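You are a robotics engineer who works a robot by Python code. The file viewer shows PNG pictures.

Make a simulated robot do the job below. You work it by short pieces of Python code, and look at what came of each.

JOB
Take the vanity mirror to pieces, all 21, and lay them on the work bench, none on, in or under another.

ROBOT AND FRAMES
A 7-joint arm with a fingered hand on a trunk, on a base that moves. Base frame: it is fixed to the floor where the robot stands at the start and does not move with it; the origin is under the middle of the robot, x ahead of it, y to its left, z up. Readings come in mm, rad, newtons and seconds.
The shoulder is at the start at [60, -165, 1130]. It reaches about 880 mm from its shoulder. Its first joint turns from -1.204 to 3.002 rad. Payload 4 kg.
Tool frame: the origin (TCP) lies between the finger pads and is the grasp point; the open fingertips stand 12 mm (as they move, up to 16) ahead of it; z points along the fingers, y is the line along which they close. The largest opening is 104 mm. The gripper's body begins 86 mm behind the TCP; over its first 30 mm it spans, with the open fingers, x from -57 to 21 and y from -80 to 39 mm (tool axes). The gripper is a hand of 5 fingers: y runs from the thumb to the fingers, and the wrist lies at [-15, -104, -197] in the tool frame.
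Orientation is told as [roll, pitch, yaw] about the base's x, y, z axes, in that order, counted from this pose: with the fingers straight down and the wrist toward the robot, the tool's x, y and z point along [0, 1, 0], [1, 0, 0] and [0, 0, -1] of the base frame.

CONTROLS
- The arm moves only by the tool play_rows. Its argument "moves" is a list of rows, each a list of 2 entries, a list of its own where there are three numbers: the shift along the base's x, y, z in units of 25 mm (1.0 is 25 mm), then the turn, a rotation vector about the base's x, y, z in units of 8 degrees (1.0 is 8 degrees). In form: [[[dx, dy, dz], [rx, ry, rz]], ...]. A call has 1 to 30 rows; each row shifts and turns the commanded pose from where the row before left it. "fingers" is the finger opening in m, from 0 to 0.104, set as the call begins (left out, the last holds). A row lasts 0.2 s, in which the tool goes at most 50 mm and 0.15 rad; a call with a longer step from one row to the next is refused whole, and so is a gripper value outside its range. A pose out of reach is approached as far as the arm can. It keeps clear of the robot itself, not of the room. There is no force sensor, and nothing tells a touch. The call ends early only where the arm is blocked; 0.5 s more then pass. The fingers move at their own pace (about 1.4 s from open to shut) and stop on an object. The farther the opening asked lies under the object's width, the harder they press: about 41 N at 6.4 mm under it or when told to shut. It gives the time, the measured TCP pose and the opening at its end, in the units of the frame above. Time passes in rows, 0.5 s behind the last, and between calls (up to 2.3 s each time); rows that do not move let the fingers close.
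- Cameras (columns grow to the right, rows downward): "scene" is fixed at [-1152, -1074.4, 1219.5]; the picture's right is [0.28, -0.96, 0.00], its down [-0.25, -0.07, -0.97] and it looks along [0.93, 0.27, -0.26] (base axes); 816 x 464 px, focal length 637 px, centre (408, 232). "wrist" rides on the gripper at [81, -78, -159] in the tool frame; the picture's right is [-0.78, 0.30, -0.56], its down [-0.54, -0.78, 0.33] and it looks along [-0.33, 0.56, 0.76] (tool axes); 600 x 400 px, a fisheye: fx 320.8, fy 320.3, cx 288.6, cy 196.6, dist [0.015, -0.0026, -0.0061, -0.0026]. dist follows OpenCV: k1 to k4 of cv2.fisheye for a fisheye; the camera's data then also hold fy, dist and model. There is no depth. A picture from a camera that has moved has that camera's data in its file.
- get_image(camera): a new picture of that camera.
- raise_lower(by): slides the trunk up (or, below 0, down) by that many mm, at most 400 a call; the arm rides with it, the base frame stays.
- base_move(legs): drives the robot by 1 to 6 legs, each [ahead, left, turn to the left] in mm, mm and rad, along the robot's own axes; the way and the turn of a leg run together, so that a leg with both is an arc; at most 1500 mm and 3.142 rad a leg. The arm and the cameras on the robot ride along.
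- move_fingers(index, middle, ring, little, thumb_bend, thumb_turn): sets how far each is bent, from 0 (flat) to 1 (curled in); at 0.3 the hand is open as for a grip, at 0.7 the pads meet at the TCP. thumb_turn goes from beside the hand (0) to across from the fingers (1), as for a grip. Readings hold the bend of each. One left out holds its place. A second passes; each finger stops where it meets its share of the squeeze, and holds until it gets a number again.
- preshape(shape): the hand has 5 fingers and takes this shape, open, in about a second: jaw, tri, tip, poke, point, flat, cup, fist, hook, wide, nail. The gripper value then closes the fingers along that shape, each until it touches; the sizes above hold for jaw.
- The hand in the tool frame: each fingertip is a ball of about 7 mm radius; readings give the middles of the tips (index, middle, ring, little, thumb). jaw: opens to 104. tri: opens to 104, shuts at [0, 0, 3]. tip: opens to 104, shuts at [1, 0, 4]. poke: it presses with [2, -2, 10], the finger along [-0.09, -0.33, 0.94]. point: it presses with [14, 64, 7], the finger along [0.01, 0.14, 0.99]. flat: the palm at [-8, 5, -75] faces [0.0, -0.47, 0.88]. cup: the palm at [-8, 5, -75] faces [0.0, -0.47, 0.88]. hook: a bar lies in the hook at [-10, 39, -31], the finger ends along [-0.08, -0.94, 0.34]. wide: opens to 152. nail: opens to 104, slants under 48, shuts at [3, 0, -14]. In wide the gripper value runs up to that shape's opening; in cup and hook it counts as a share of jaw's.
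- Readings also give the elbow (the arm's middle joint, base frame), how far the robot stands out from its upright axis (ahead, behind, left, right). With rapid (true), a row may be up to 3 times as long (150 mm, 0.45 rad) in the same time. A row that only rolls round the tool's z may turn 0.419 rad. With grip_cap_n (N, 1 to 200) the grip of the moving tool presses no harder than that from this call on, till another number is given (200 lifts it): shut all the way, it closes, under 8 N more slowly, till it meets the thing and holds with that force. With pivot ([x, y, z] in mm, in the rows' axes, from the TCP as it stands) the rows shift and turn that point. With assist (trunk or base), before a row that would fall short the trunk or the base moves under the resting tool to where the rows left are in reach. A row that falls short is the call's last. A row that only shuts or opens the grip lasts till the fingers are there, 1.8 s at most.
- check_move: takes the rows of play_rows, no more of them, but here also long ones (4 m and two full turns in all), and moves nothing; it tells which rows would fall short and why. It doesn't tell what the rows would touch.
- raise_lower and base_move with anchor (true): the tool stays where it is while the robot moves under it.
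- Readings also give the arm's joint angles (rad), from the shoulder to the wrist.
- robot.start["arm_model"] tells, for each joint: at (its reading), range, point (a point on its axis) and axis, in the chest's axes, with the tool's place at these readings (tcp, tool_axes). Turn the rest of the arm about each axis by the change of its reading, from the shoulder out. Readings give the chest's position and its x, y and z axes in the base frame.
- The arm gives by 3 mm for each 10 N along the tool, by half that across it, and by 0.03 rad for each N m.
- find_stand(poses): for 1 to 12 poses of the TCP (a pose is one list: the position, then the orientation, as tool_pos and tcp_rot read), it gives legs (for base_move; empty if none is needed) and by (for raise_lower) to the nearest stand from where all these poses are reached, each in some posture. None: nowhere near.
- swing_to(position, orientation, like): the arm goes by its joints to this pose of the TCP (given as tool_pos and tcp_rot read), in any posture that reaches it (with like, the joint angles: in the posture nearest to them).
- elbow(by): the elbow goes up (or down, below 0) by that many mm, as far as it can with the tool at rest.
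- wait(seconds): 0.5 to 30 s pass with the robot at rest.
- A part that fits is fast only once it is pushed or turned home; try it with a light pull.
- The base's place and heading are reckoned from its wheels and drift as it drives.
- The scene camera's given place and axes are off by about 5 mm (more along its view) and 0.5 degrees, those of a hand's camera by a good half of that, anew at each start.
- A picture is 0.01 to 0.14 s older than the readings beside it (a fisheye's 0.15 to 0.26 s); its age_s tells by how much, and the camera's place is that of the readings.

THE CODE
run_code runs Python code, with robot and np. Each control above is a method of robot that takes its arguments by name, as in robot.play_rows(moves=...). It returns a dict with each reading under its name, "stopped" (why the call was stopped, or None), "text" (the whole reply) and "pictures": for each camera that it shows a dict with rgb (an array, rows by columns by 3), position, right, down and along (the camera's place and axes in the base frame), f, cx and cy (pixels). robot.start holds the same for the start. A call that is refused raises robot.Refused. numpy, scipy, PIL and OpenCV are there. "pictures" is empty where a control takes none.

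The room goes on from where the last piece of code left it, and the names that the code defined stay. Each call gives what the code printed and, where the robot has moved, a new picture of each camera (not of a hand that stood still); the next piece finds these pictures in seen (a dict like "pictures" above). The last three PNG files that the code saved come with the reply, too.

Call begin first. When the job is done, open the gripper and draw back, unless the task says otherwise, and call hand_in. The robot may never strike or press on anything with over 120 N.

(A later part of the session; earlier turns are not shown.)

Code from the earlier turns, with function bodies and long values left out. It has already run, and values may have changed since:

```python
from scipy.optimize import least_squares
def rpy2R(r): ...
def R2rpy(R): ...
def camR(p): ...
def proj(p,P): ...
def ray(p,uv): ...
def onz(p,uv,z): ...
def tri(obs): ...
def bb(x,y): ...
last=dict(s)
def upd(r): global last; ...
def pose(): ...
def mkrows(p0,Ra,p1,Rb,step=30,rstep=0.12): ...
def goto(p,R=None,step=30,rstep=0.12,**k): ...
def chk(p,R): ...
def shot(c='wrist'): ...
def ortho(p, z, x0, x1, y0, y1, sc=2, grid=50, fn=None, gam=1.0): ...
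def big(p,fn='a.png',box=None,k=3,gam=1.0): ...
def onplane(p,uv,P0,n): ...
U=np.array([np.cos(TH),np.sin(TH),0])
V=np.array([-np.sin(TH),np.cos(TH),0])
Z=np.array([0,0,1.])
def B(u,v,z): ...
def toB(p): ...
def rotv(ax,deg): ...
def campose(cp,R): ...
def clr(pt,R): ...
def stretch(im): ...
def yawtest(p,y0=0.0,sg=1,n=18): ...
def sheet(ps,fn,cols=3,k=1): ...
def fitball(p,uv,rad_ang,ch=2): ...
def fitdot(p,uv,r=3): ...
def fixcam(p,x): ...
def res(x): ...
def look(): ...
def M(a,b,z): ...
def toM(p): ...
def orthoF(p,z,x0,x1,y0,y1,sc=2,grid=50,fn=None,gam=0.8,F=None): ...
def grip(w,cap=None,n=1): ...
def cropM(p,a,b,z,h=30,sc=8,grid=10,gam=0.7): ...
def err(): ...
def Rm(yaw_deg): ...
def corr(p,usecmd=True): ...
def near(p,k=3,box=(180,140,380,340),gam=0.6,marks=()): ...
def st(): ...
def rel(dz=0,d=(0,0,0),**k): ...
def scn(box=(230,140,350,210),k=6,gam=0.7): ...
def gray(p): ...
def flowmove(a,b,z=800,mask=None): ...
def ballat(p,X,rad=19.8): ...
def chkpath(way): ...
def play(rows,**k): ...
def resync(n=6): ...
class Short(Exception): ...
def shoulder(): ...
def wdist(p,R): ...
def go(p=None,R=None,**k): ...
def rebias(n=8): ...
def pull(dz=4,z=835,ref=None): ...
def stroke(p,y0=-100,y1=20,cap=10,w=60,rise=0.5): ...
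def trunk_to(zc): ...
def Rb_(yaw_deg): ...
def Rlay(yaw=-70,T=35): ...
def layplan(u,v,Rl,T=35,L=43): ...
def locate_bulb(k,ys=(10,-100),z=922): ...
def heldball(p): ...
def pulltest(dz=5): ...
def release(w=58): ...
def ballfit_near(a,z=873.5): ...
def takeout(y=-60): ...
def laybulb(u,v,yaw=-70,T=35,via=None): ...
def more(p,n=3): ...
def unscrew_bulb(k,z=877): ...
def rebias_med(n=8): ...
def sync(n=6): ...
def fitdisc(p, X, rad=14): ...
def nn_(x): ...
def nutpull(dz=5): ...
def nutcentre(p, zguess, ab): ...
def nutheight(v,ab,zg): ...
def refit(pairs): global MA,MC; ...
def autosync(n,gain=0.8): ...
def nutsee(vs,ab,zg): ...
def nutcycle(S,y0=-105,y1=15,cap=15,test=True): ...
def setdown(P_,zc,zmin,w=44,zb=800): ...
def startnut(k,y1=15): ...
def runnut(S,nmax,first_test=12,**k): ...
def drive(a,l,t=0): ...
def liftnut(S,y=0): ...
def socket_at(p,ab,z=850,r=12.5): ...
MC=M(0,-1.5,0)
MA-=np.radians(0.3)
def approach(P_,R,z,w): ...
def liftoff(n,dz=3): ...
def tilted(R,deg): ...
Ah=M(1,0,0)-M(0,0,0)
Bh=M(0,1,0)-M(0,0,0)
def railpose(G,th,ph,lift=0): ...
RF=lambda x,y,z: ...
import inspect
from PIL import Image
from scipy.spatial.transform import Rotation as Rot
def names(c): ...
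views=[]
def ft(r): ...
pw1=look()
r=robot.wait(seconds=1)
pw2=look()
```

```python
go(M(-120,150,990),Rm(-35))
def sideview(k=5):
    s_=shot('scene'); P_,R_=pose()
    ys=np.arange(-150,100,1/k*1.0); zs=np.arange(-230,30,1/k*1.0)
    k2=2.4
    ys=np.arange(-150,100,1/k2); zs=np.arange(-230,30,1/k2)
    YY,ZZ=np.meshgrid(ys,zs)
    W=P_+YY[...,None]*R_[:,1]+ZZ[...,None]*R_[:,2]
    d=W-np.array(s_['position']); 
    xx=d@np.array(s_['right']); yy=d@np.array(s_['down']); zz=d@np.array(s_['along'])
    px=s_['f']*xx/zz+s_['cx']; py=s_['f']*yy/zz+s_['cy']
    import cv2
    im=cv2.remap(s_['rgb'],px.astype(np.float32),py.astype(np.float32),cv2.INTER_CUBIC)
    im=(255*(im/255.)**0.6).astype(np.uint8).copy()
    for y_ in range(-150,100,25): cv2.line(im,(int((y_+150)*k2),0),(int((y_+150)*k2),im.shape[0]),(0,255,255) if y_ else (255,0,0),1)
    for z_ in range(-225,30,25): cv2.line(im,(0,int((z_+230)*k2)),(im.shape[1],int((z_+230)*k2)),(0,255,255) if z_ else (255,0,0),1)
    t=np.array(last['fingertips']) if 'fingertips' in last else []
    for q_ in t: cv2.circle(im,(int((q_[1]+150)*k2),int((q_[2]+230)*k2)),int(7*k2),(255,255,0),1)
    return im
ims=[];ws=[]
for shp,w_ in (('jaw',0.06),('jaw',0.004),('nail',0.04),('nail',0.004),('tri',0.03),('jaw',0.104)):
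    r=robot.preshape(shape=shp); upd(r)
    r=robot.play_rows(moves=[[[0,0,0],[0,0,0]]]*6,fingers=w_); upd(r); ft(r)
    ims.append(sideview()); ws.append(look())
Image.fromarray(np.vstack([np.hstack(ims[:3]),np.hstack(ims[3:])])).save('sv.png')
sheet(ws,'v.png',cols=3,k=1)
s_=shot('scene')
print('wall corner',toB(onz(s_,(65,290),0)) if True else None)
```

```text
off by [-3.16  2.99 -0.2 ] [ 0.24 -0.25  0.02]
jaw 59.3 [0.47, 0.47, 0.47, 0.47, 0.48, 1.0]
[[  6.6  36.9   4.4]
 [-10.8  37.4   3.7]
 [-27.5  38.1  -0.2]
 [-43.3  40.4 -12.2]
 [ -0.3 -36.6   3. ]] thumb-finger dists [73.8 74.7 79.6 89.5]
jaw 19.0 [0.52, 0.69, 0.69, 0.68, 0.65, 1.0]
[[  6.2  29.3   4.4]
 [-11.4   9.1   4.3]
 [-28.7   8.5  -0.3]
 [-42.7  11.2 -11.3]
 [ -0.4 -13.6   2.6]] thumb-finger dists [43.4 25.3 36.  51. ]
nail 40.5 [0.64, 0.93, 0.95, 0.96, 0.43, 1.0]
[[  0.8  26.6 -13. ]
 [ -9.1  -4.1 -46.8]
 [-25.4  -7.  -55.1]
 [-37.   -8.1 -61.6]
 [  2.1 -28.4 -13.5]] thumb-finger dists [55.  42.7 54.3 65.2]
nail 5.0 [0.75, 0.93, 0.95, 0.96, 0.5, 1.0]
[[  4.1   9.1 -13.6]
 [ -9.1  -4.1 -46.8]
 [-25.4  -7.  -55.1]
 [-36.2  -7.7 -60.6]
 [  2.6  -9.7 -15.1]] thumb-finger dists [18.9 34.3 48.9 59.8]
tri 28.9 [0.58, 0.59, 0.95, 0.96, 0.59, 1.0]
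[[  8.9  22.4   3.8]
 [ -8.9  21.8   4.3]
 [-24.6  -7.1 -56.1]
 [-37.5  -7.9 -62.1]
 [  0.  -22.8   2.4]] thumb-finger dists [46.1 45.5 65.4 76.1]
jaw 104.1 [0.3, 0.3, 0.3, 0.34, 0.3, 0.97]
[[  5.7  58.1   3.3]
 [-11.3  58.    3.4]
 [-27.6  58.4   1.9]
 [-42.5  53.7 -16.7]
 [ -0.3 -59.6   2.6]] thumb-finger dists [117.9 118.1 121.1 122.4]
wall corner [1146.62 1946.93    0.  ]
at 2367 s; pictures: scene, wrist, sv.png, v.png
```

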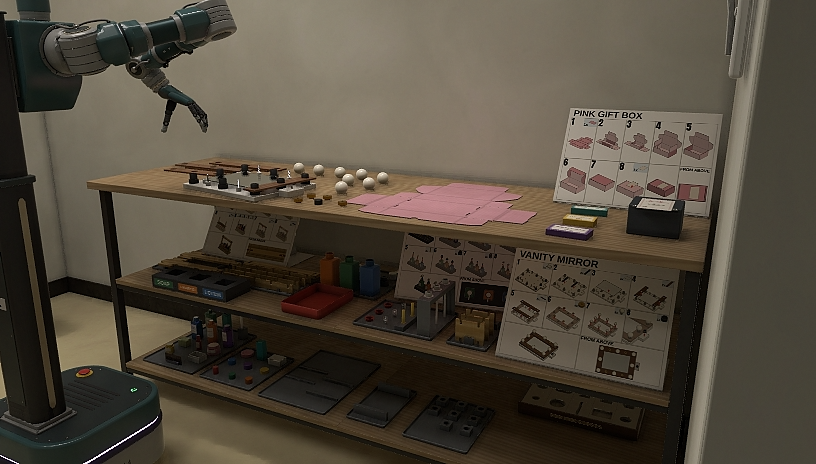

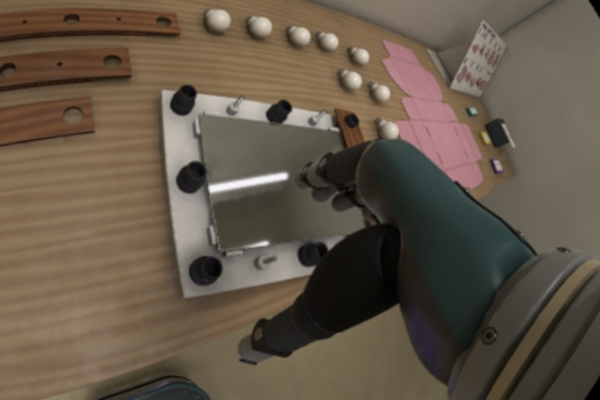

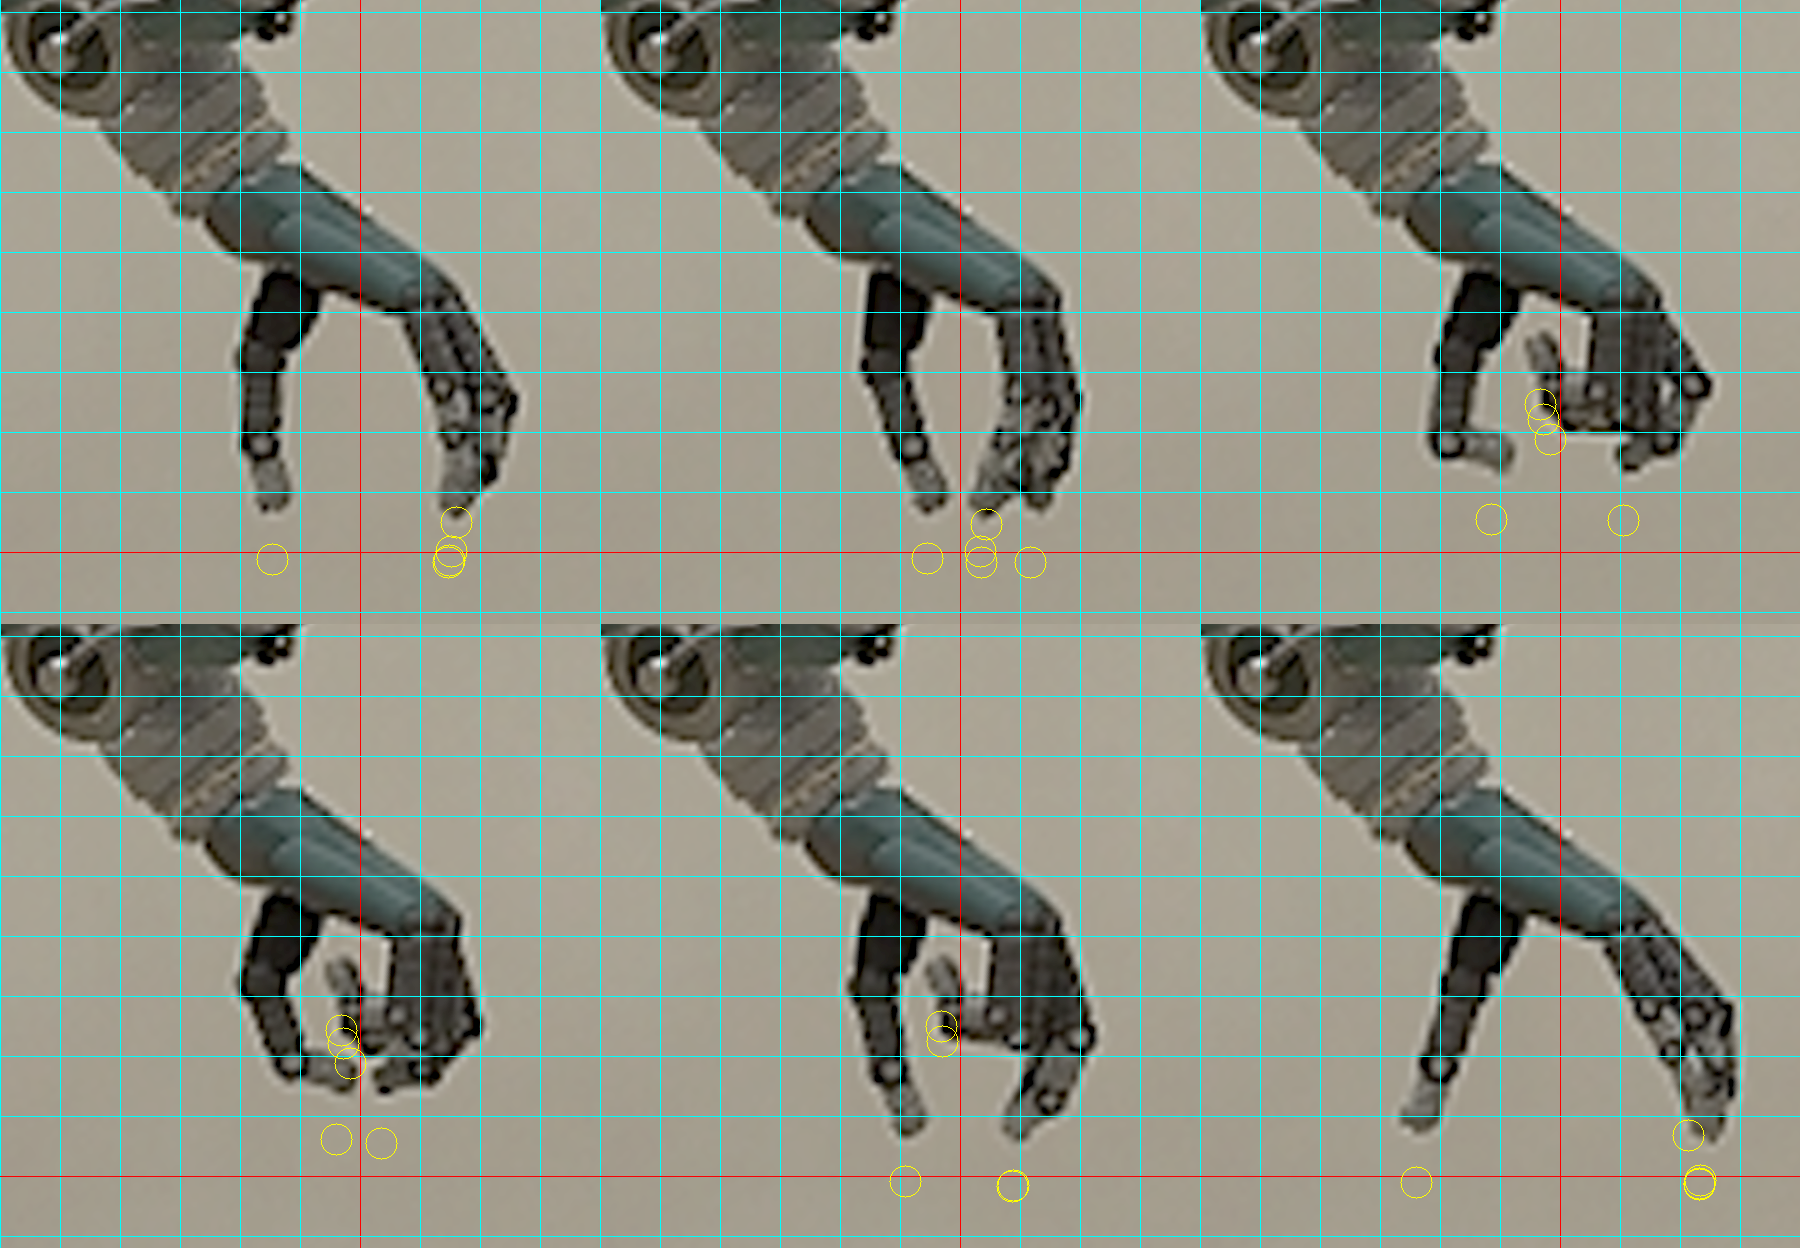

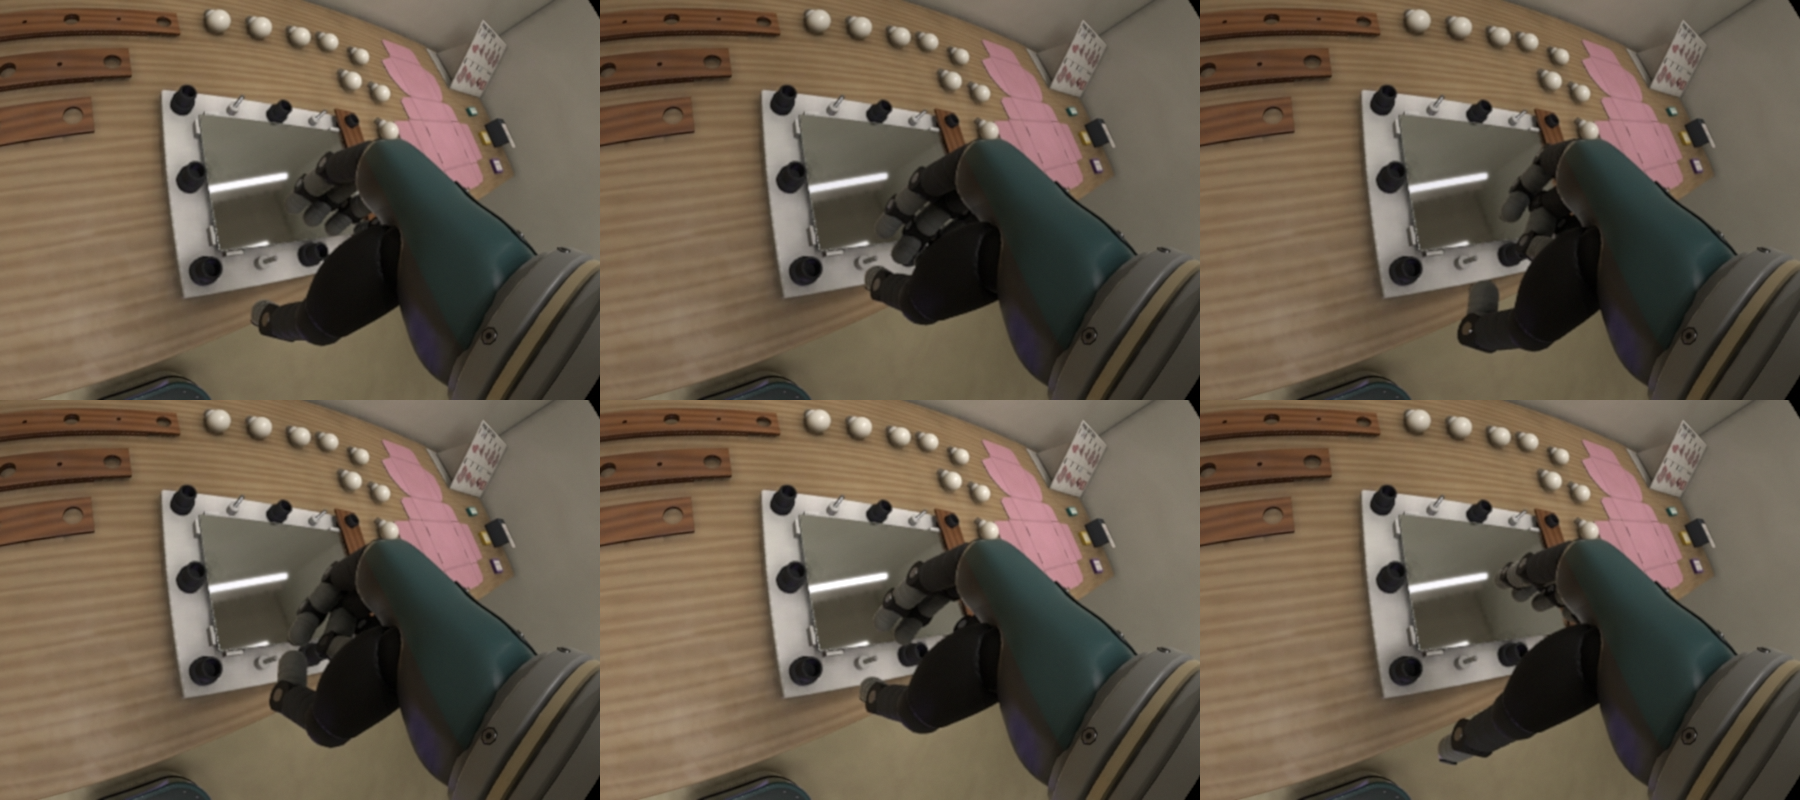

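```python
r=robot.preshape(shape='tri'); upd(r)
r=robot.play_rows(moves=[[[0,0,0],[0,0,0]]]*4,fingers=0.03); upd(r)
go(M(-40,120,990),Rm(-80))
print(last['robot x, y, heading'] if 'robot x, y, heading' in last else last.keys())
drive(40,250,0)
print(r['text'][:0], toB(shoulder()))
def Rp(phi,yaw=-90,base=None):
    R_=(base or Rm)(yaw)
    # pitch: tool z tilts toward +tool y
    return rotv(R_[:,0],-phi)@R_
print(Rp(45).round(2))
```

```text
[169.4, 327.6, -0.196]
base [140.63 611.48] 0.9710976720274417
rebias [-0.77  0.33  1.27  0.09  0.04 -0.  ]
 [ 200.43  448.78 1211.2 ]
[[ 0.94 -0.25 -0.25]
 [-0.35 -0.66 -0.66]
 [-0.    0.71 -0.71]]
at 2379 s; pictures: scene, wrist
```

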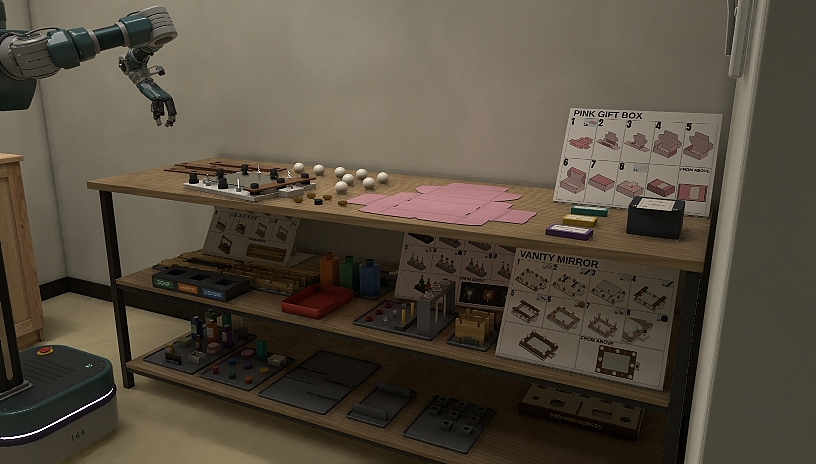

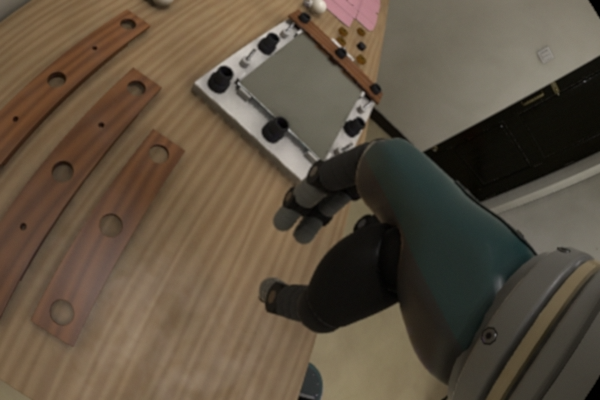

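```python
s_=shot('scene')
big_=scn((0,130,160,420),4,0.6); 
(big_ if isinstance(big_,Image.Image) else Image.fromarray(big_)).save('s.png')
for px in [(43,343),(36,346),(20,352),(129,387),(65,290)]:
    print(px,toB(onz(s_,px,0)).round())
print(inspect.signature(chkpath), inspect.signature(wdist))
for nm,P_,R_ in [('pick',M(31,135,836),Rp(45)),('45',M(31,45,985),Rp(45)),('vert',M(31,-110,1055),Rp(0)),('high',M(31,-110,1120),Rp(0)),('set',B(600,458,1040),Rp(0,-90,Rb_)),('lay',B(600,710,810),Rp(45,-90,Rb_))]:
    print(nm, toB(P_).round(), wdist(P_,R_))
```

```text
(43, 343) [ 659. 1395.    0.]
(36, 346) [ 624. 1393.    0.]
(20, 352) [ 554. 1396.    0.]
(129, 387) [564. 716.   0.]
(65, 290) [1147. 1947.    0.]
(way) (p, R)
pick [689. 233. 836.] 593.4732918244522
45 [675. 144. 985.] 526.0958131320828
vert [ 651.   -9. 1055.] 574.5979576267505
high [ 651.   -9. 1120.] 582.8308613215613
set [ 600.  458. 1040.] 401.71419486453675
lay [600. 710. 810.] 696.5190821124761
at 2379 s; pictures: s.png
```

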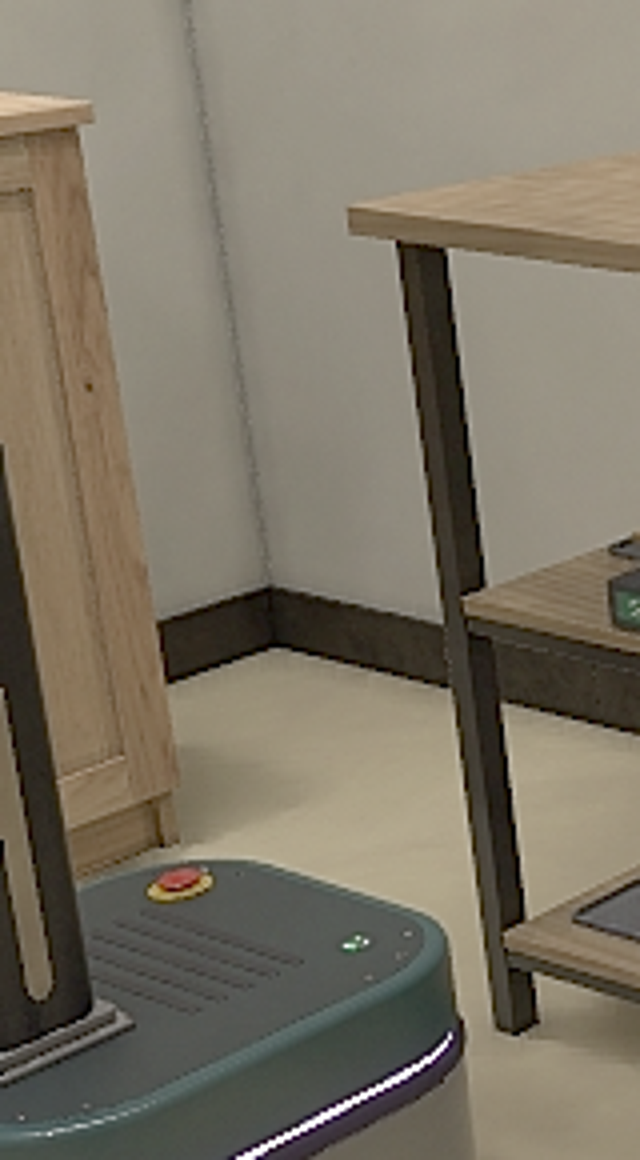

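```python
go(M(-90,90,940),Rm(-50))
sync(4)
v0=look()
orthoF(v0,812,-180,180,-230,230,sc=2.5,grid=50,fn='o.png',F=M)
go(M(0,200,940),Rp(20))
v1=look()
go(M(31,230,900),Rp(45))
print(last['joint angles'],last['elbow'])
v2=look()
sheet([v0,v1,v2],'v.png',cols=2,k=1.5)
```

```text
rebias [-1.57 -0.08 -0.97 -0.17  0.15  0.01]
[1.574, 0.18, -2.496, 1.14, -1.813, 2.016, -0.487] [606.1, 280.1, 1193.3]
at 2388 s; pictures: scene, wrist, o.png, v.png
```

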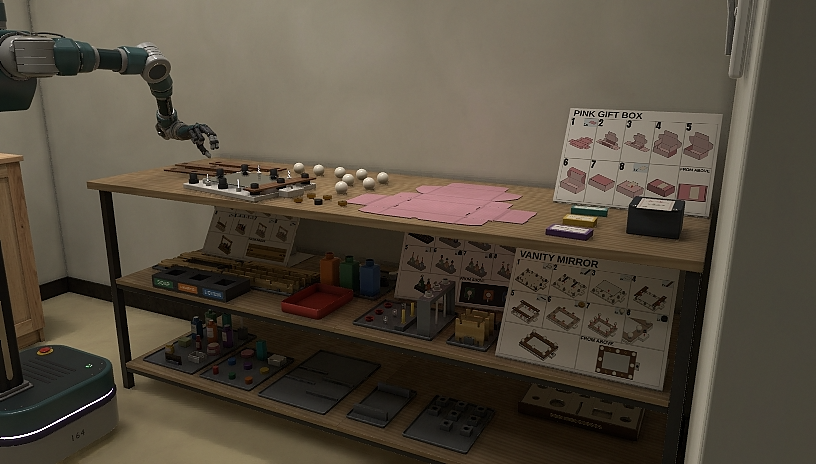

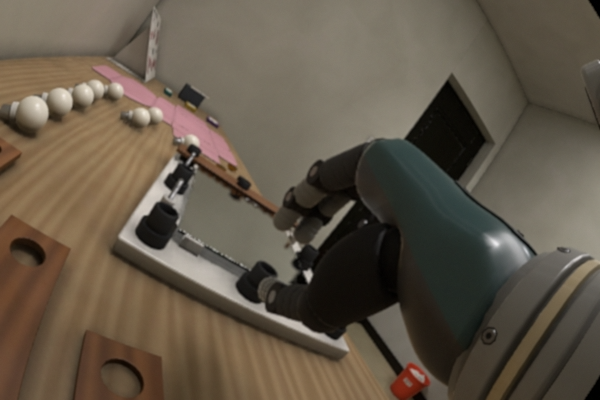

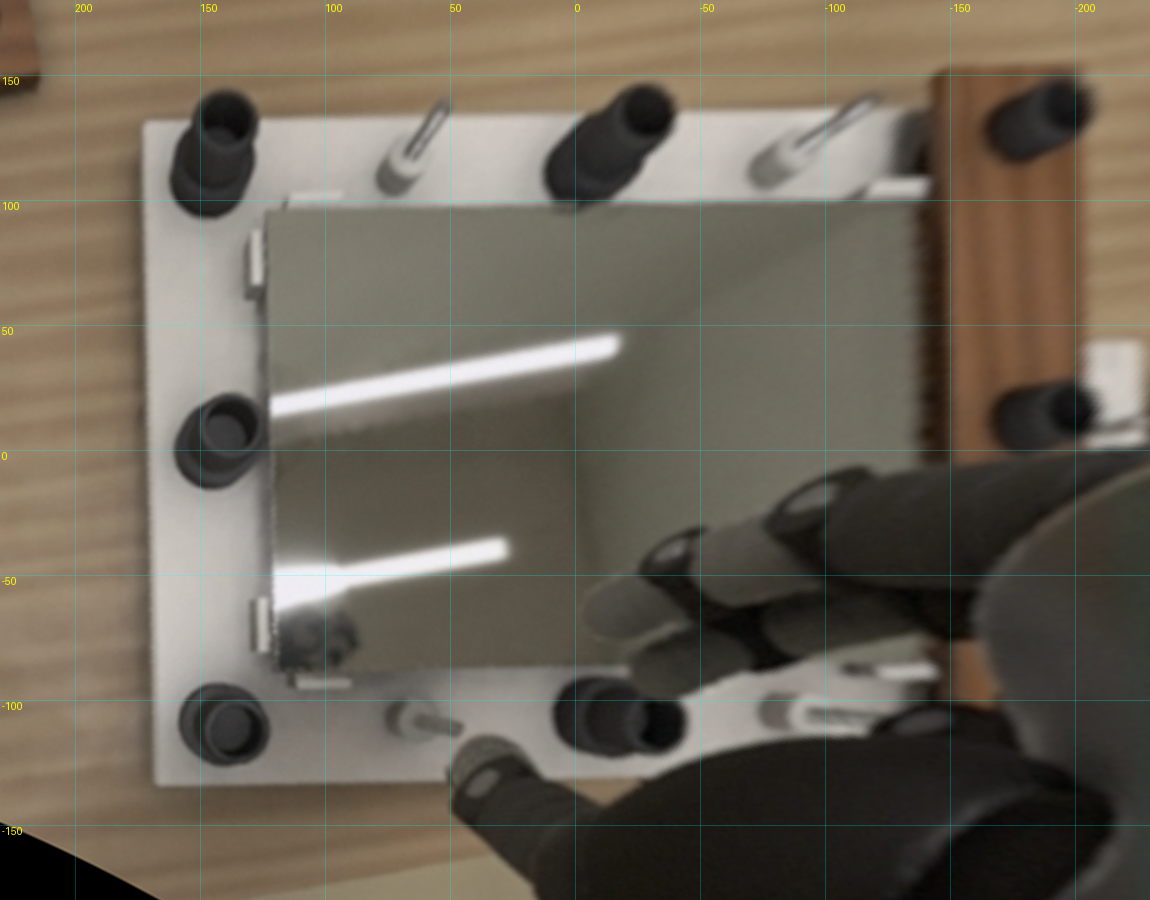

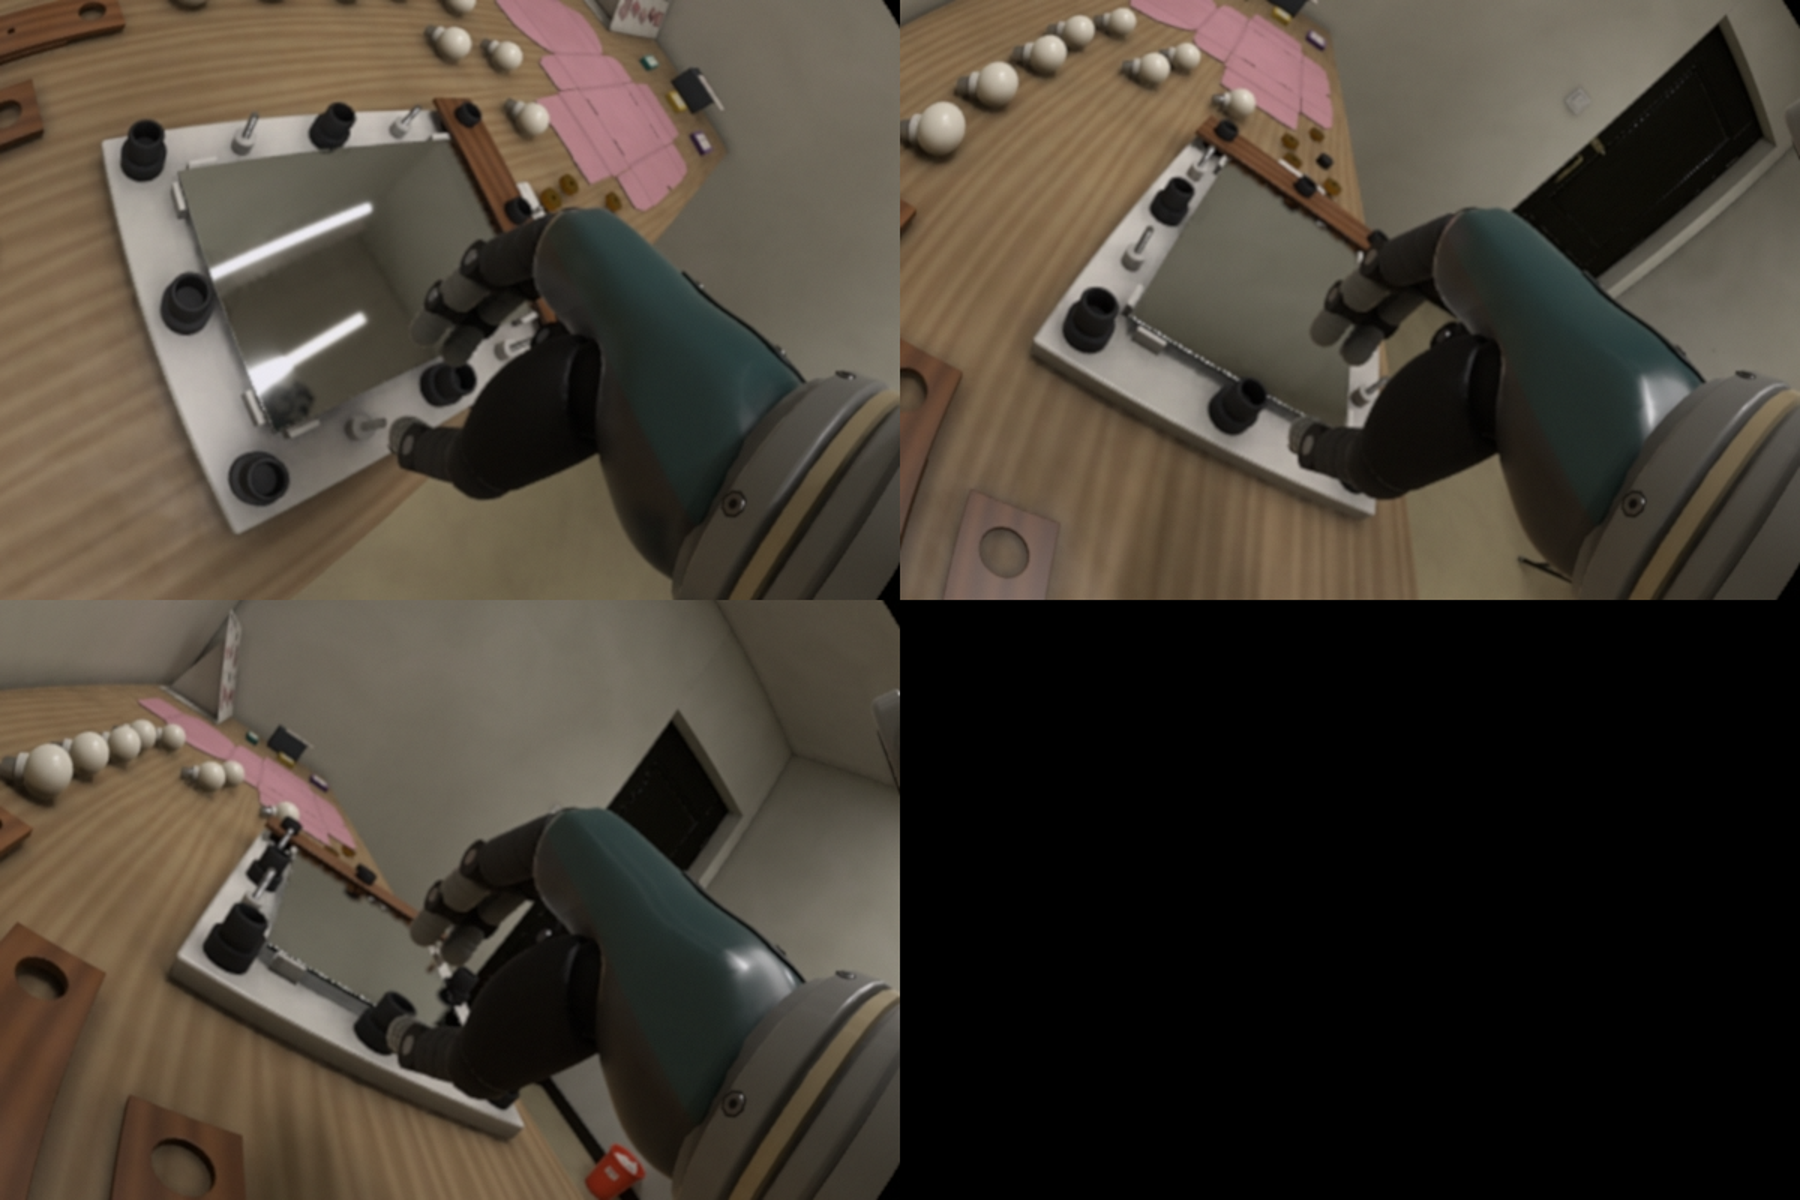

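```python
def crop(pic,c,h=30,k=10,gam=0.7):
    x0,y0=int(c[0]-h),int(c[1]-h)
    im=Image.fromarray((255*(pic['rgb']/255.)**gam).astype(np.uint8)).crop((x0,y0,x0+2*h,y0+2*h)).resize((2*h*k,2*h*k),Image.BICUBIC)
    from PIL import ImageDraw
    d=ImageDraw.Draw(im)
    for xx in range((x0//10+1)*10,x0+2*h,10): d.line([((xx-x0+.5)*k,0),((xx-x0+.5)*k,8)],fill='yellow'); d.text(((xx-x0+.5)*k,8),str(xx),fill='yellow')
    for yy in range((y0//10+1)*10,y0+2*h,10): d.line([(0,(yy-y0+.5)*k),(8,(yy-y0+.5)*k)],fill='yellow'); d.text((8,(yy-y0+.5)*k),str(yy),fill='yellow')
    return np.array(im)
rows_=[np.hstack([crop(v0,(68,94),k=8),crop(v1,(89,226),k=8),crop(v2,(117,238),k=8)]),
np.hstack([crop(v0,(121,113),k=8),crop(v1,(160,215),k=8),crop(v2,(190,235),k=8)]),
np.hstack([crop(v0,(157,355),k=8),crop(v1,(317,340),k=8),crop(v2,(348,350),k=8)])]
Image.fromarray(np.vstack(rows_)).save('c.png')
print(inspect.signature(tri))
```

```text
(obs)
at 2388 s; pictures: c.png
```

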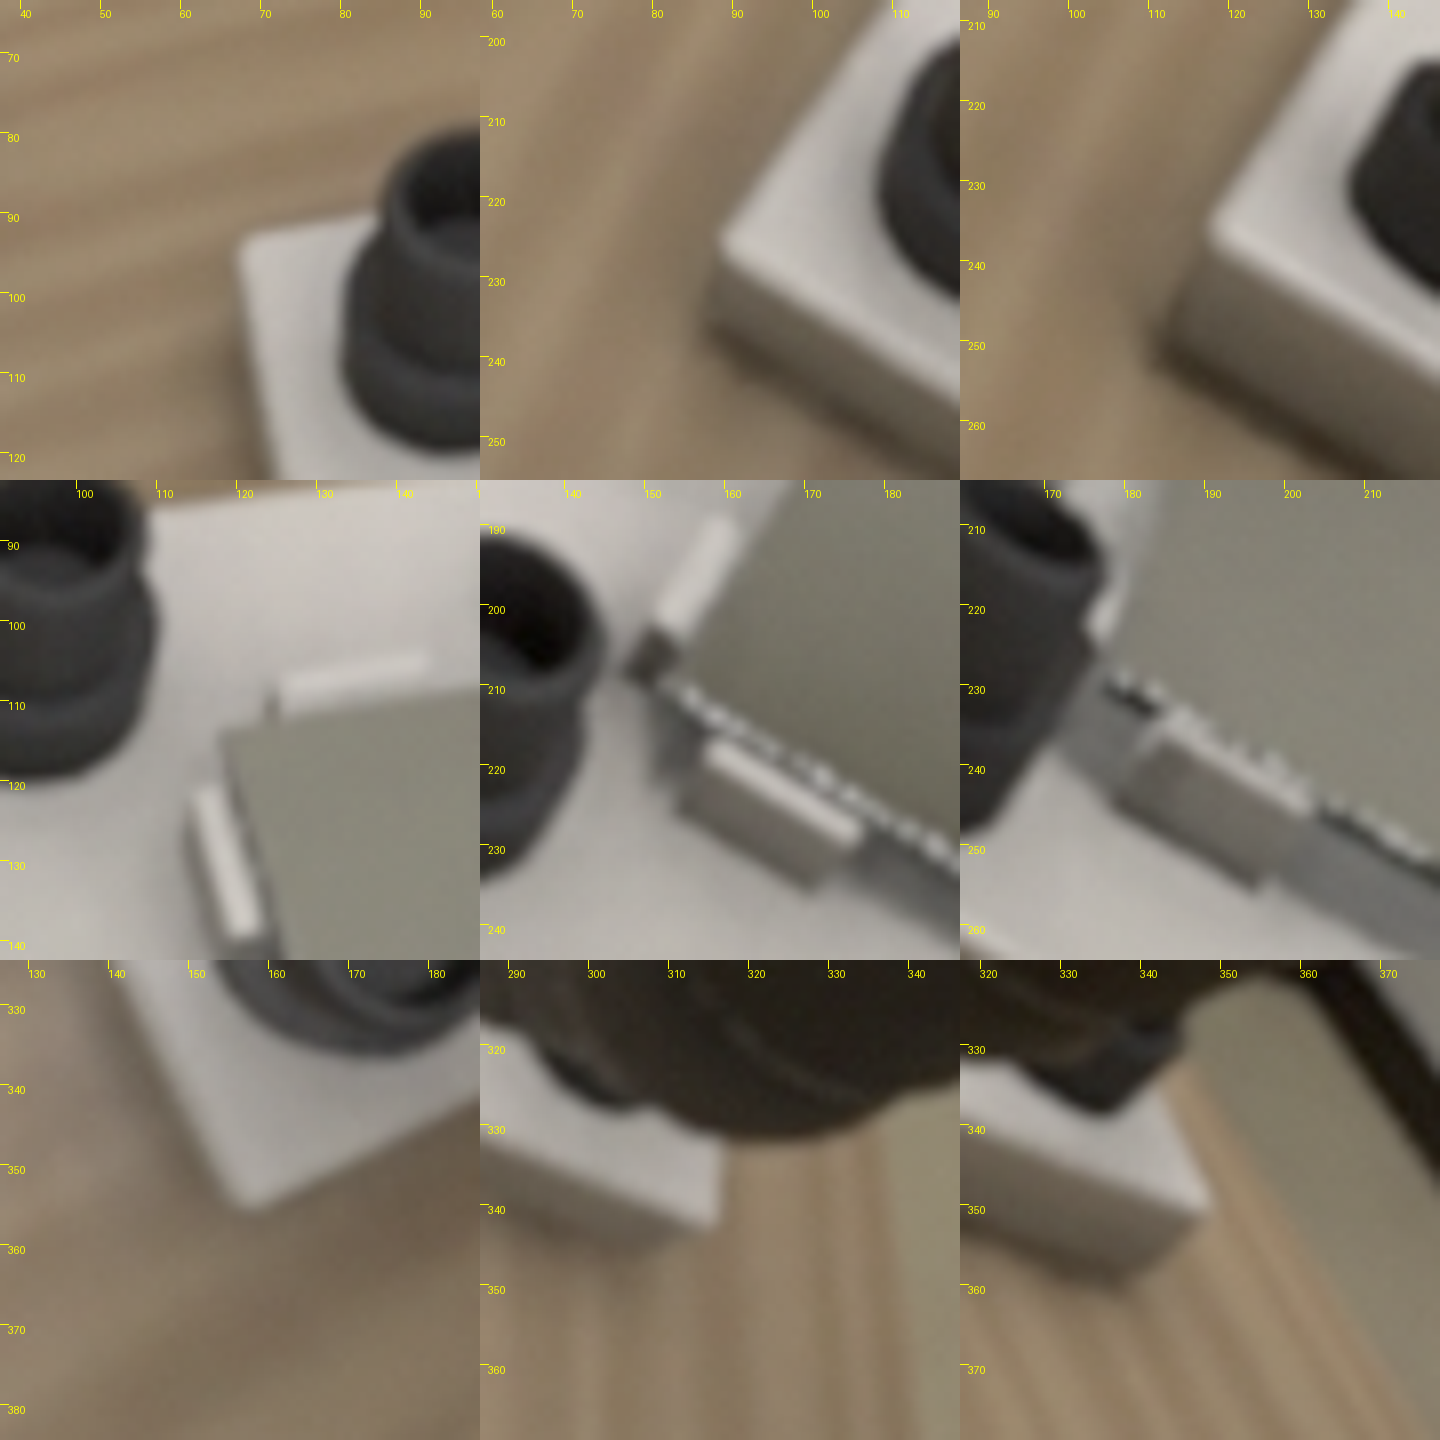

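```python
def T(*o):
    res_=tri(list(o)); P_=res_[0] if isinstance(res_,tuple) else res_
    return toM(P_).round(1), [ (np.array(proj(p_,P_)).ravel()[:2]-px).round(1) for p_,px in o]
print('plate FL',T((v0,(67.1,93.2)),(v1,(88.2,226.1)),(v2,(117.2,236.9))))
print('plate NL',T((v0,(156.5,356.2)),(v1,(316.5,343)),(v2,(349.1,351.1))))
print('glass FL',T((v0,(118,114.1)),(v1,(153.5,209.2)),(v2,(178.2,228))))
print('br top',T((v0,(119.2,139.6)),(v1,(176.4,230.1)),(v2,(203,246.4))))
print('br bot',T((v1,(171,236.4)),(v2,(196.5,256.4))))
print('plate FL bot',T((v1,(86.5,238.5)),(v2,(111.5,252))))
```

```text
plate FL (array([125.6, 174.1, 818.9]), [array([-0.2,  1.1]), array([-0.8, -0.6]), array([ 0.5, -0.5])])
plate NL (array([-133.1,  169.5,  819.3]), [array([-0. ,  0.5]), array([-0.8, -0.4]), array([0.5, 0. ])])
glass FL (array([ 82.7, 129.6, 833.5]), [array([ 0.3, -0. ]), array([-0.8,  0.2]), array([0.6, 0. ])])
br top (array([ 54.9, 135.5, 833.3]), [array([-0.1,  0.8]), array([-1. , -0.7]), array([ 0.7, -0.1])])
br bot (array([ 54.5, 134.7, 819.9]), [array([-0.2, -0.2]), array([0.2, 0.2])])
plate FL bot (array([122.9, 177.1, 804.5]), [array([-0.9, -0.8]), array([1. , 0.9])])
at 2388 s; pictures: none, as the robot has not moved
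```

```python
refit([((130,171),(125.6,174.1)),((-130,171),(-133.1,169.5))]) if False else None
AM=robot.start['arm_model']
q0_=np.array(AM['at']); PT=np.array(AM['point']); AX=np.array(AM['axis']); AX/=np.linalg.norm(AX,axis=1)[:,None]; RG=np.array(AM['range'])
def FK(q):
    Rr_=np.eye(3); t=np.zeros(3); pts=[]
    for i in range(7):
        pts.append(Rr_@PT[i]+t)
        Ri=Rot.from_rotvec(AX[i]*(q[i]-q0_[i])).as_matrix()
        t=t+Rr_@(PT[i]-Ri@PT[i]); Rr_=Rr_@Ri
    return Rr_@np.array(AM['tcp'])+t, Rr_@np.array(AM['tool_axes']).T, pts
def chest():
    return np.array(last['chest position']), np.array(last['chest axes']).T
cp,cR=chest(); t_,R_,pts=FK(np.array(last['joint angles']))
print(cp+cR@t_, pose()[0], (cR@R_-pose()[1]).round(3), cp+cR@pts[3], last['elbow'])
def IK(P_,R_,cp,cR,qi,wm=0.3):
    Pl=cR.T@(P_-cp); Rl=cR.T@R_
    def fn(q):
        t,Rq,_=FK(q)
        m=np.minimum(q-RG[:,0],RG[:,1]-q)
        return np.r_[(t-Pl),200*Rot.from_matrix(Rq@Rl.T).as_rotvec(),0.05*(q-qi),wm*np.maximum(0,0.5-m)]
    o=least_squares(fn,np.clip(qi,RG[:,0]+1e-3,RG[:,1]-1e-3),bounds=(RG[:,0],RG[:,1]))
    q=o.x; m=np.minimum(q-RG[:,0],RG[:,1]-q)
    return q,np.linalg.norm(o.fun[:6]),m.min(),toB(cp+cR@FK(q)[2][3])
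qn=np.array(last['joint angles'])
for dz_ in (0,-120,-200):
  for dv in (0,120):
    print('dz',dz_,'dv',dv)
    qi=qn
    for nm,P_,R_ in [('p15',M(31,110,835),Rp(15)),('p55',M(31,110,855),Rp(55)),('45',M(31,45,985),Rp(45)),('vert',M(31,-110,1065),Rp(0)),('high',M(31,-110,1130),Rp(0))]:
        q,e,m,el=IK(P_,R_,cp+Z*dz_+V*dv,cR,qi); qi=q
        print('  ',nm,q.round(2),round(e,1),round(m,2),el.round())
```

```text
[753.36 178.13 900.78] [755.6 178.2 899.8] [[-0. -0.  0.]
 [-0.  0. -0.]
 [ 0.  0.  0.]] [ 609.76  280.03 1192.02] [606.5, 283.6, 1191.8]
dz 0 dv 0
   p15 [ 1.51  0.74 -2.15  1.35 -2.08  1.66 -0.64] 0.0 0.35 [ 465.  229. 1181.]
   p55 [ 1.37  0.36 -2.46  1.   -2.14  2.01 -0.56] 0.0 0.0 [ 517.  341. 1127.]
   45 [ 1.78  0.7  -2.43  1.44 -2.22  2.01 -0.7 ] 0.0 0.0 [ 470.  237. 1248.]
   vert [ 2.05  1.2  -2.1   1.18 -2.03  1.62 -1.48] 0.0 0.39 [ 334.  134. 1262.]
   high [ 2.18  1.16 -2.12  1.12 -2.02  1.71 -1.58] 0.0 0.3 [ 337.  141. 1286.]
dz 0 dv 120
   p15 [ 1.46  0.9  -2.09  1.18 -2.2   1.49 -0.87] 0.0 0.48 [ 429.  311. 1172.]
   p55 [ 1.27  0.58 -2.26  0.89 -2.47  1.87 -0.73] 0.0 0.14 [ 480.  393. 1109.]
   45 [ 1.67  0.92 -2.26  1.27 -2.52  1.84 -0.93] 0.0 0.16 [ 423.  304. 1216.]
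   vert [ 1.79  1.04 -1.87  0.48 -2.02  1.37 -1.93] 0.0 0.45 [ 392.  283. 1244.]
   high [ 1.89  0.93 -1.88  0.28 -2.04  1.42 -2.08] 0.0 0.24 [ 415.  305. 1271.]
dz -120 dv 0
   p15 [ 1.81  0.82 -2.22  1.52 -1.98  1.8  -0.72] 0.0 0.21 [ 446.  210. 1135.]
   p55 [ 1.74  0.46 -2.57  1.35 -2.03  2.01 -0.59] 20.5 0.0 [ 513.  308. 1125.]
   45 [ 2.12  0.7  -2.57  1.55 -2.12  2.01 -0.85] 6.4 0.0 [ 441.  236. 1213.]
   vert [ 2.27  1.09 -2.15  1.03 -2.    1.76 -1.67] 0.0 0.24 [ 345.  152. 1191.]
   high [ 2.34  0.98 -2.15  0.86 -1.99  1.81 -1.8 ] 0.0 0.2 [ 360.  172. 1221.]
dz -120 dv 120
   p15 [ 1.75  1.   -2.14  1.36 -2.16  1.67 -0.99] 0.0 0.34 [ 403.  289. 1113.]
   p55 [ 1.61  0.73 -2.37  1.25 -2.46  2.01 -0.8 ] 0.0 0.0 [ 469.  351. 1085.]
   45 [ 1.96  0.99 -2.3   1.39 -2.55  1.93 -1.15] 0.0 0.08 [ 396.  291. 1151.]
   vert [ 1.96  0.84 -1.81  0.12 -2.13  1.43 -2.19] 6.7 0.09 [ 431.  327. 1176.]
   high [ 2.09  0.81 -1.84  0.12 -2.18  1.47 -2.23] 19.9 0.09 [ 424.  333. 1206.]
dz -200 dv 0
   p15 [ 2.01  0.82 -2.26  1.56 -1.91  1.87 -0.81] 0.0 0.13 [ 431.  208. 1100.]
   p55 [ 1.96  0.52 -2.57  1.48 -2.03  2.01 -0.71] 35.6 0.0 [ 489.  288. 1106.]
   45 [ 2.29  0.71 -2.57  1.54 -2.13  2.01 -1.03] 14.7 0.0 [ 416.  234. 1171.]
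   vert [ 2.35  0.95 -2.16  0.81 -1.98  1.81 -1.83] 0.0 0.19 [ 364.  179. 1149.]
   high [ 2.33  0.77 -2.12  0.46 -2.    1.81 -2.04] 0.0 0.19 [ 398.  222. 1177.]
dz -200 dv 120
   p15 [ 1.95  1.02 -2.17  1.4  -2.13  1.77 -1.1 ] 0.0 0.24 [ 390.  285. 1068.]
   p55 [ 1.89  0.72 -2.56  1.38 -2.34  2.01 -0.84] 0.0 0.0 [ 460.  350. 1074.]
   45 [ 2.14  0.98 -2.32  1.38 -2.56  1.95 -1.3 ] 0.0 0.05 [ 384.  292. 1105.]
   vert [ 2.1   0.8  -1.65  0.12 -2.37  1.48 -2.25] 23.4 0.09 [ 423.  335. 1132.]
   high [ 2.2   0.77 -1.69  0.12 -2.41  1.49 -2.28] 40.9 0.09 [ 414.  344. 1159.]
at 2388 s; pictures: none, as the robot has not moved
```

```python
for dz_,dv,du in ((100,0,0),(100,80,0),(180,40,0),(100,80,40),(60,80,0),(100,40,-40)):
    print('dz',dz_,'dv',dv,'du',du)
    qi=qn
    for nm,P_,R_ in [('p15',M(31,110,835),Rp(15)),('p55',M(31,110,855),Rp(55)),('45',M(31,45,985),Rp(45)),('vert',M(31,-110,1065),Rp(0)),('high',M(31,-110,1130),Rp(0))]:
        q,e,m,el=IK(P_,R_,cp+Z*dz_+V*dv+U*du,cR,qi); qi=q
        print('  ',nm,q.round(2),round(e,1),round(m,2),el.round())
print('lay')
for dz_,dv,du in ((100,300,0),(100,400,0),(100,500,0),(180,400,0),(100,400,-80)):
    print('dz',dz_,'dv',dv,'du',du)
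    qi=np.array([1.6,0.9,-2.1,1.3,-2.1,1.6,-0.9])
    for nm,P_,R_ in [('set',B(630,458,1040),Rp(0,-90,Rb_)),('45',B(630,625,970),Rp(45,-90,Rb_)),('lay',B(630,690,815),Rp(45,-90,Rb_))]:
        q,e,m,el=IK(P_,R_,cp+Z*dz_+V*dv+U*du,cR,qi); qi=q
        print('  ',nm,q.round(2),round(e,1),round(m,2),el.round())
```

```text
dz 100 dv 0 du 0
   p15 [ 1.26  0.62 -2.09  1.08 -2.14  1.52 -0.63] 0.0 0.48 [ 475.  263. 1211.]
   p55 [ 0.95  0.16 -2.18  0.31 -2.44  1.81 -0.76] 0.0 0.19 [ 472.  411. 1103.]
   45 [ 1.44  0.67 -2.23  1.24 -2.36  1.97 -0.67] 0.0 0.04 [ 477.  248. 1261.]
   vert [ 1.73  1.22 -1.96  1.19 -2.07  1.48 -1.37] 0.0 0.53 [ 339.  132. 1322.]
   high [ 1.96  1.22 -2.07  1.19 -2.04  1.57 -1.44] 0.0 0.44 [ 335.  132. 1349.]
dz 100 dv 80 du 0
   p15 [ 1.24  0.71 -2.09  0.97 -2.17  1.39 -0.76] 0.0 0.48 [ 457.  319. 1211.]
   p55 [ 0.9   0.2  -2.22  0.12 -2.42  1.61 -0.83] 2.3 0.09 [ 459.  475. 1090.]
   45 [ 1.1   0.3  -1.93  0.03 -2.57  1.59 -1.14] 55.6 0.0 [ 494.  444. 1151.]
   vert [ 1.49  0.78 -1.7   0.03 -1.95  1.27 -2.04] 26.7 0.0 [ 459.  301. 1284.]
   high [ 1.63  0.78 -1.74  0.03 -1.99  1.36 -2.09] 27.2 0.0 [ 460.  300. 1320.]
dz 180 dv 40 du 0
   p15 [ 1.05  0.48 -2.09  0.64 -2.12  1.28 -0.75] 0.0 0.48 [ 468.  346. 1226.]
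   p55 [ 0.82  0.14 -2.24  0.12 -2.39  1.54 -0.73] 35.8 0.09 [ 441.  455. 1147.]
   45 [ 0.98  0.22 -1.99  0.03 -2.51  1.57 -1.  ] 35.1 0.0 [ 477.  429. 1194.]
   vert [ 1.33  0.72 -1.79  0.03 -1.81  1.23 -1.92] 37.9 0.0 [ 465.  279. 1319.]
   high [ 1.46  0.73 -1.81  0.03 -1.84  1.34 -1.99] 43.9 0.0 [ 470.  275. 1355.]
dz 100 dv 80 du 40
   p15 [ 1.25  0.82 -2.09  1.18 -2.23  1.44 -0.66] 0.0 0.48 [ 475.  290. 1222.]
   p55 [ 1.02  0.43 -2.21  0.69 -2.44  1.84 -0.61] 0.0 0.17 [ 507.  399. 1134.]
   45 [ 1.46  0.87 -2.25  1.33 -2.48  1.88 -0.68] 0.0 0.13 [ 473.  276. 1269.]
   vert [ 1.73  1.3  -1.96  1.03 -2.07  1.35 -1.56] 0.0 0.61 [ 355.  202. 1317.]
   high [ 1.86  1.31 -1.92  1.04 -2.12  1.49 -1.65] 0.0 0.52 [ 349.  201. 1332.]
dz 60 dv 80 du 0
   p15 [ 1.33  0.78 -2.09  1.1  -2.18  1.46 -0.76] 0.0 0.48 [ 450.  300. 1198.]
   p55 [ 1.1   0.41 -2.21  0.63 -2.45  1.82 -0.72] 0.0 0.18 [ 482.  407. 1113.]
   45 [ 1.53  0.82 -2.24  1.23 -2.46  1.87 -0.8 ] 0.0 0.14 [ 448.  288. 1245.]
   vert [ 1.75  1.16 -1.93  0.83 -2.03  1.39 -1.66] 0.0 0.62 [ 358.  221. 1288.]
   high [ 1.88  1.14 -1.91  0.81 -2.07  1.49 -1.75] 0.0 0.51 [ 358.  224. 1310.]
dz 100 dv 40 du -40
   p15 [ 1.23  0.54 -2.08  0.77 -2.1   1.4  -0.82] 0.0 0.48 [ 444.  327. 1197.]
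   p55 [ 0.94  0.14 -2.24  0.12 -2.4   1.61 -0.86] 20.0 0.09 [ 429.  456. 1098.]
   45 [ 1.13  0.23 -1.99  0.03 -2.52  1.61 -1.15] 38.7 0.0 [ 463.  428. 1157.]
   vert [ 1.49  0.69 -1.69  0.03 -2.    1.31 -1.95] 23.8 0.0 [ 438.  285. 1284.]
   high [ 1.62  0.69 -1.71  0.03 -2.04  1.4  -2.01] 24.4 0.0 [ 439.  285. 1319.]
lay
dz 100 dv 300 du 0
   set [ 1.82  1.22 -2.09  1.74 -2.09  1.61 -0.99] 0.0 0.39 [ 338.  432. 1331.]
   45 [ 1.59  0.26 -2.54  1.53 -1.86  2.01 -0.21] 0.0 0.0 [ 535.  670. 1297.]
   lay [ 1.06  0.06 -2.3   0.87 -2.16  2.01 -0.37] 0.0 0.0 [ 492.  742. 1129.]
dz 100 dv 400 du 0
   set [ 1.77  1.32 -2.03  1.53 -2.14  1.48 -1.25] 0.0 0.53 [ 308.  520. 1320.]
   45 [ 1.55  0.56 -2.46  1.57 -2.18  2.01 -0.35] 0.0 0.0 [ 499.  677. 1287.]
   lay [ 1.06  0.3  -2.24  1.01 -2.33  1.95 -0.39] 0.0 0.06 [ 485.  762. 1137.]
dz 100 dv 500 du 0
   set [ 1.75  1.32 -2.04  1.21 -2.09  1.29 -1.51] 0.0 0.53 [ 310.  620. 1317.]
   45 [ 1.47  0.84 -2.31  1.52 -2.51  1.94 -0.57] 0.0 0.07 [ 442.  704. 1269.]
   lay [ 1.06  0.48 -2.23  1.02 -2.45  1.81 -0.45] 0.0 0.19 [ 468.  803. 1147.]
dz 180 dv 400 du 0
   set [ 1.59  1.25 -2.07  1.45 -2.16  1.31 -1.13] 0.0 0.5 [ 330.  528. 1381.]
   45 [ 1.26  0.55 -2.27  1.34 -2.37  1.99 -0.4 ] 0.0 0.01 [ 485.  684. 1285.]
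   lay [ 0.78  0.06 -2.17  0.35 -2.44  1.69 -0.56] 0.0 0.31 [ 434.  843. 1138.]
dz 100 dv 400 du -80
   set [ 1.71  1.06 -2.03  1.18 -2.03  1.39 -1.33] 0.0 0.54 [ 306.  557. 1324.]
   45 [ 1.42  0.51 -2.25  1.23 -2.36  1.97 -0.64] 0.0 0.04 [ 424.  696. 1250.]
   lay [ 0.96  0.08 -2.16  0.4  -2.43  1.73 -0.72] 0.0 0.28 [ 395.  837. 1105.]
at 2388 s; pictures: none, as the robot has not moved
```

```python
go(M(0,150,950),Rp(10))
trunk_to(1270)
drive(10,90,0)
go(M(-90,100,940),Rm(-50))
sync(4)
v0=look()
orthoF(v0,819,-180,180,-230,230,sc=2.5,grid=50,fn='o.png',F=M)
print(last['joint angles'],toB(np.array(last['elbow'])))
```

```text
base [148.13 702.23] 0.570027215435865
rebias [ 0.25  2.27 -0.9   0.01  0.02 -0.1 ]
rebias [-0.17 -0.39  0.63 -0.08 -0.12 -0.22]
[1.806, 1.625, -2.206, 2.007, -2.456, 1.225, -1.431] [ 215.79  195.46 1253.5 ]
at 2403 s; pictures: scene, wrist, o.png
```

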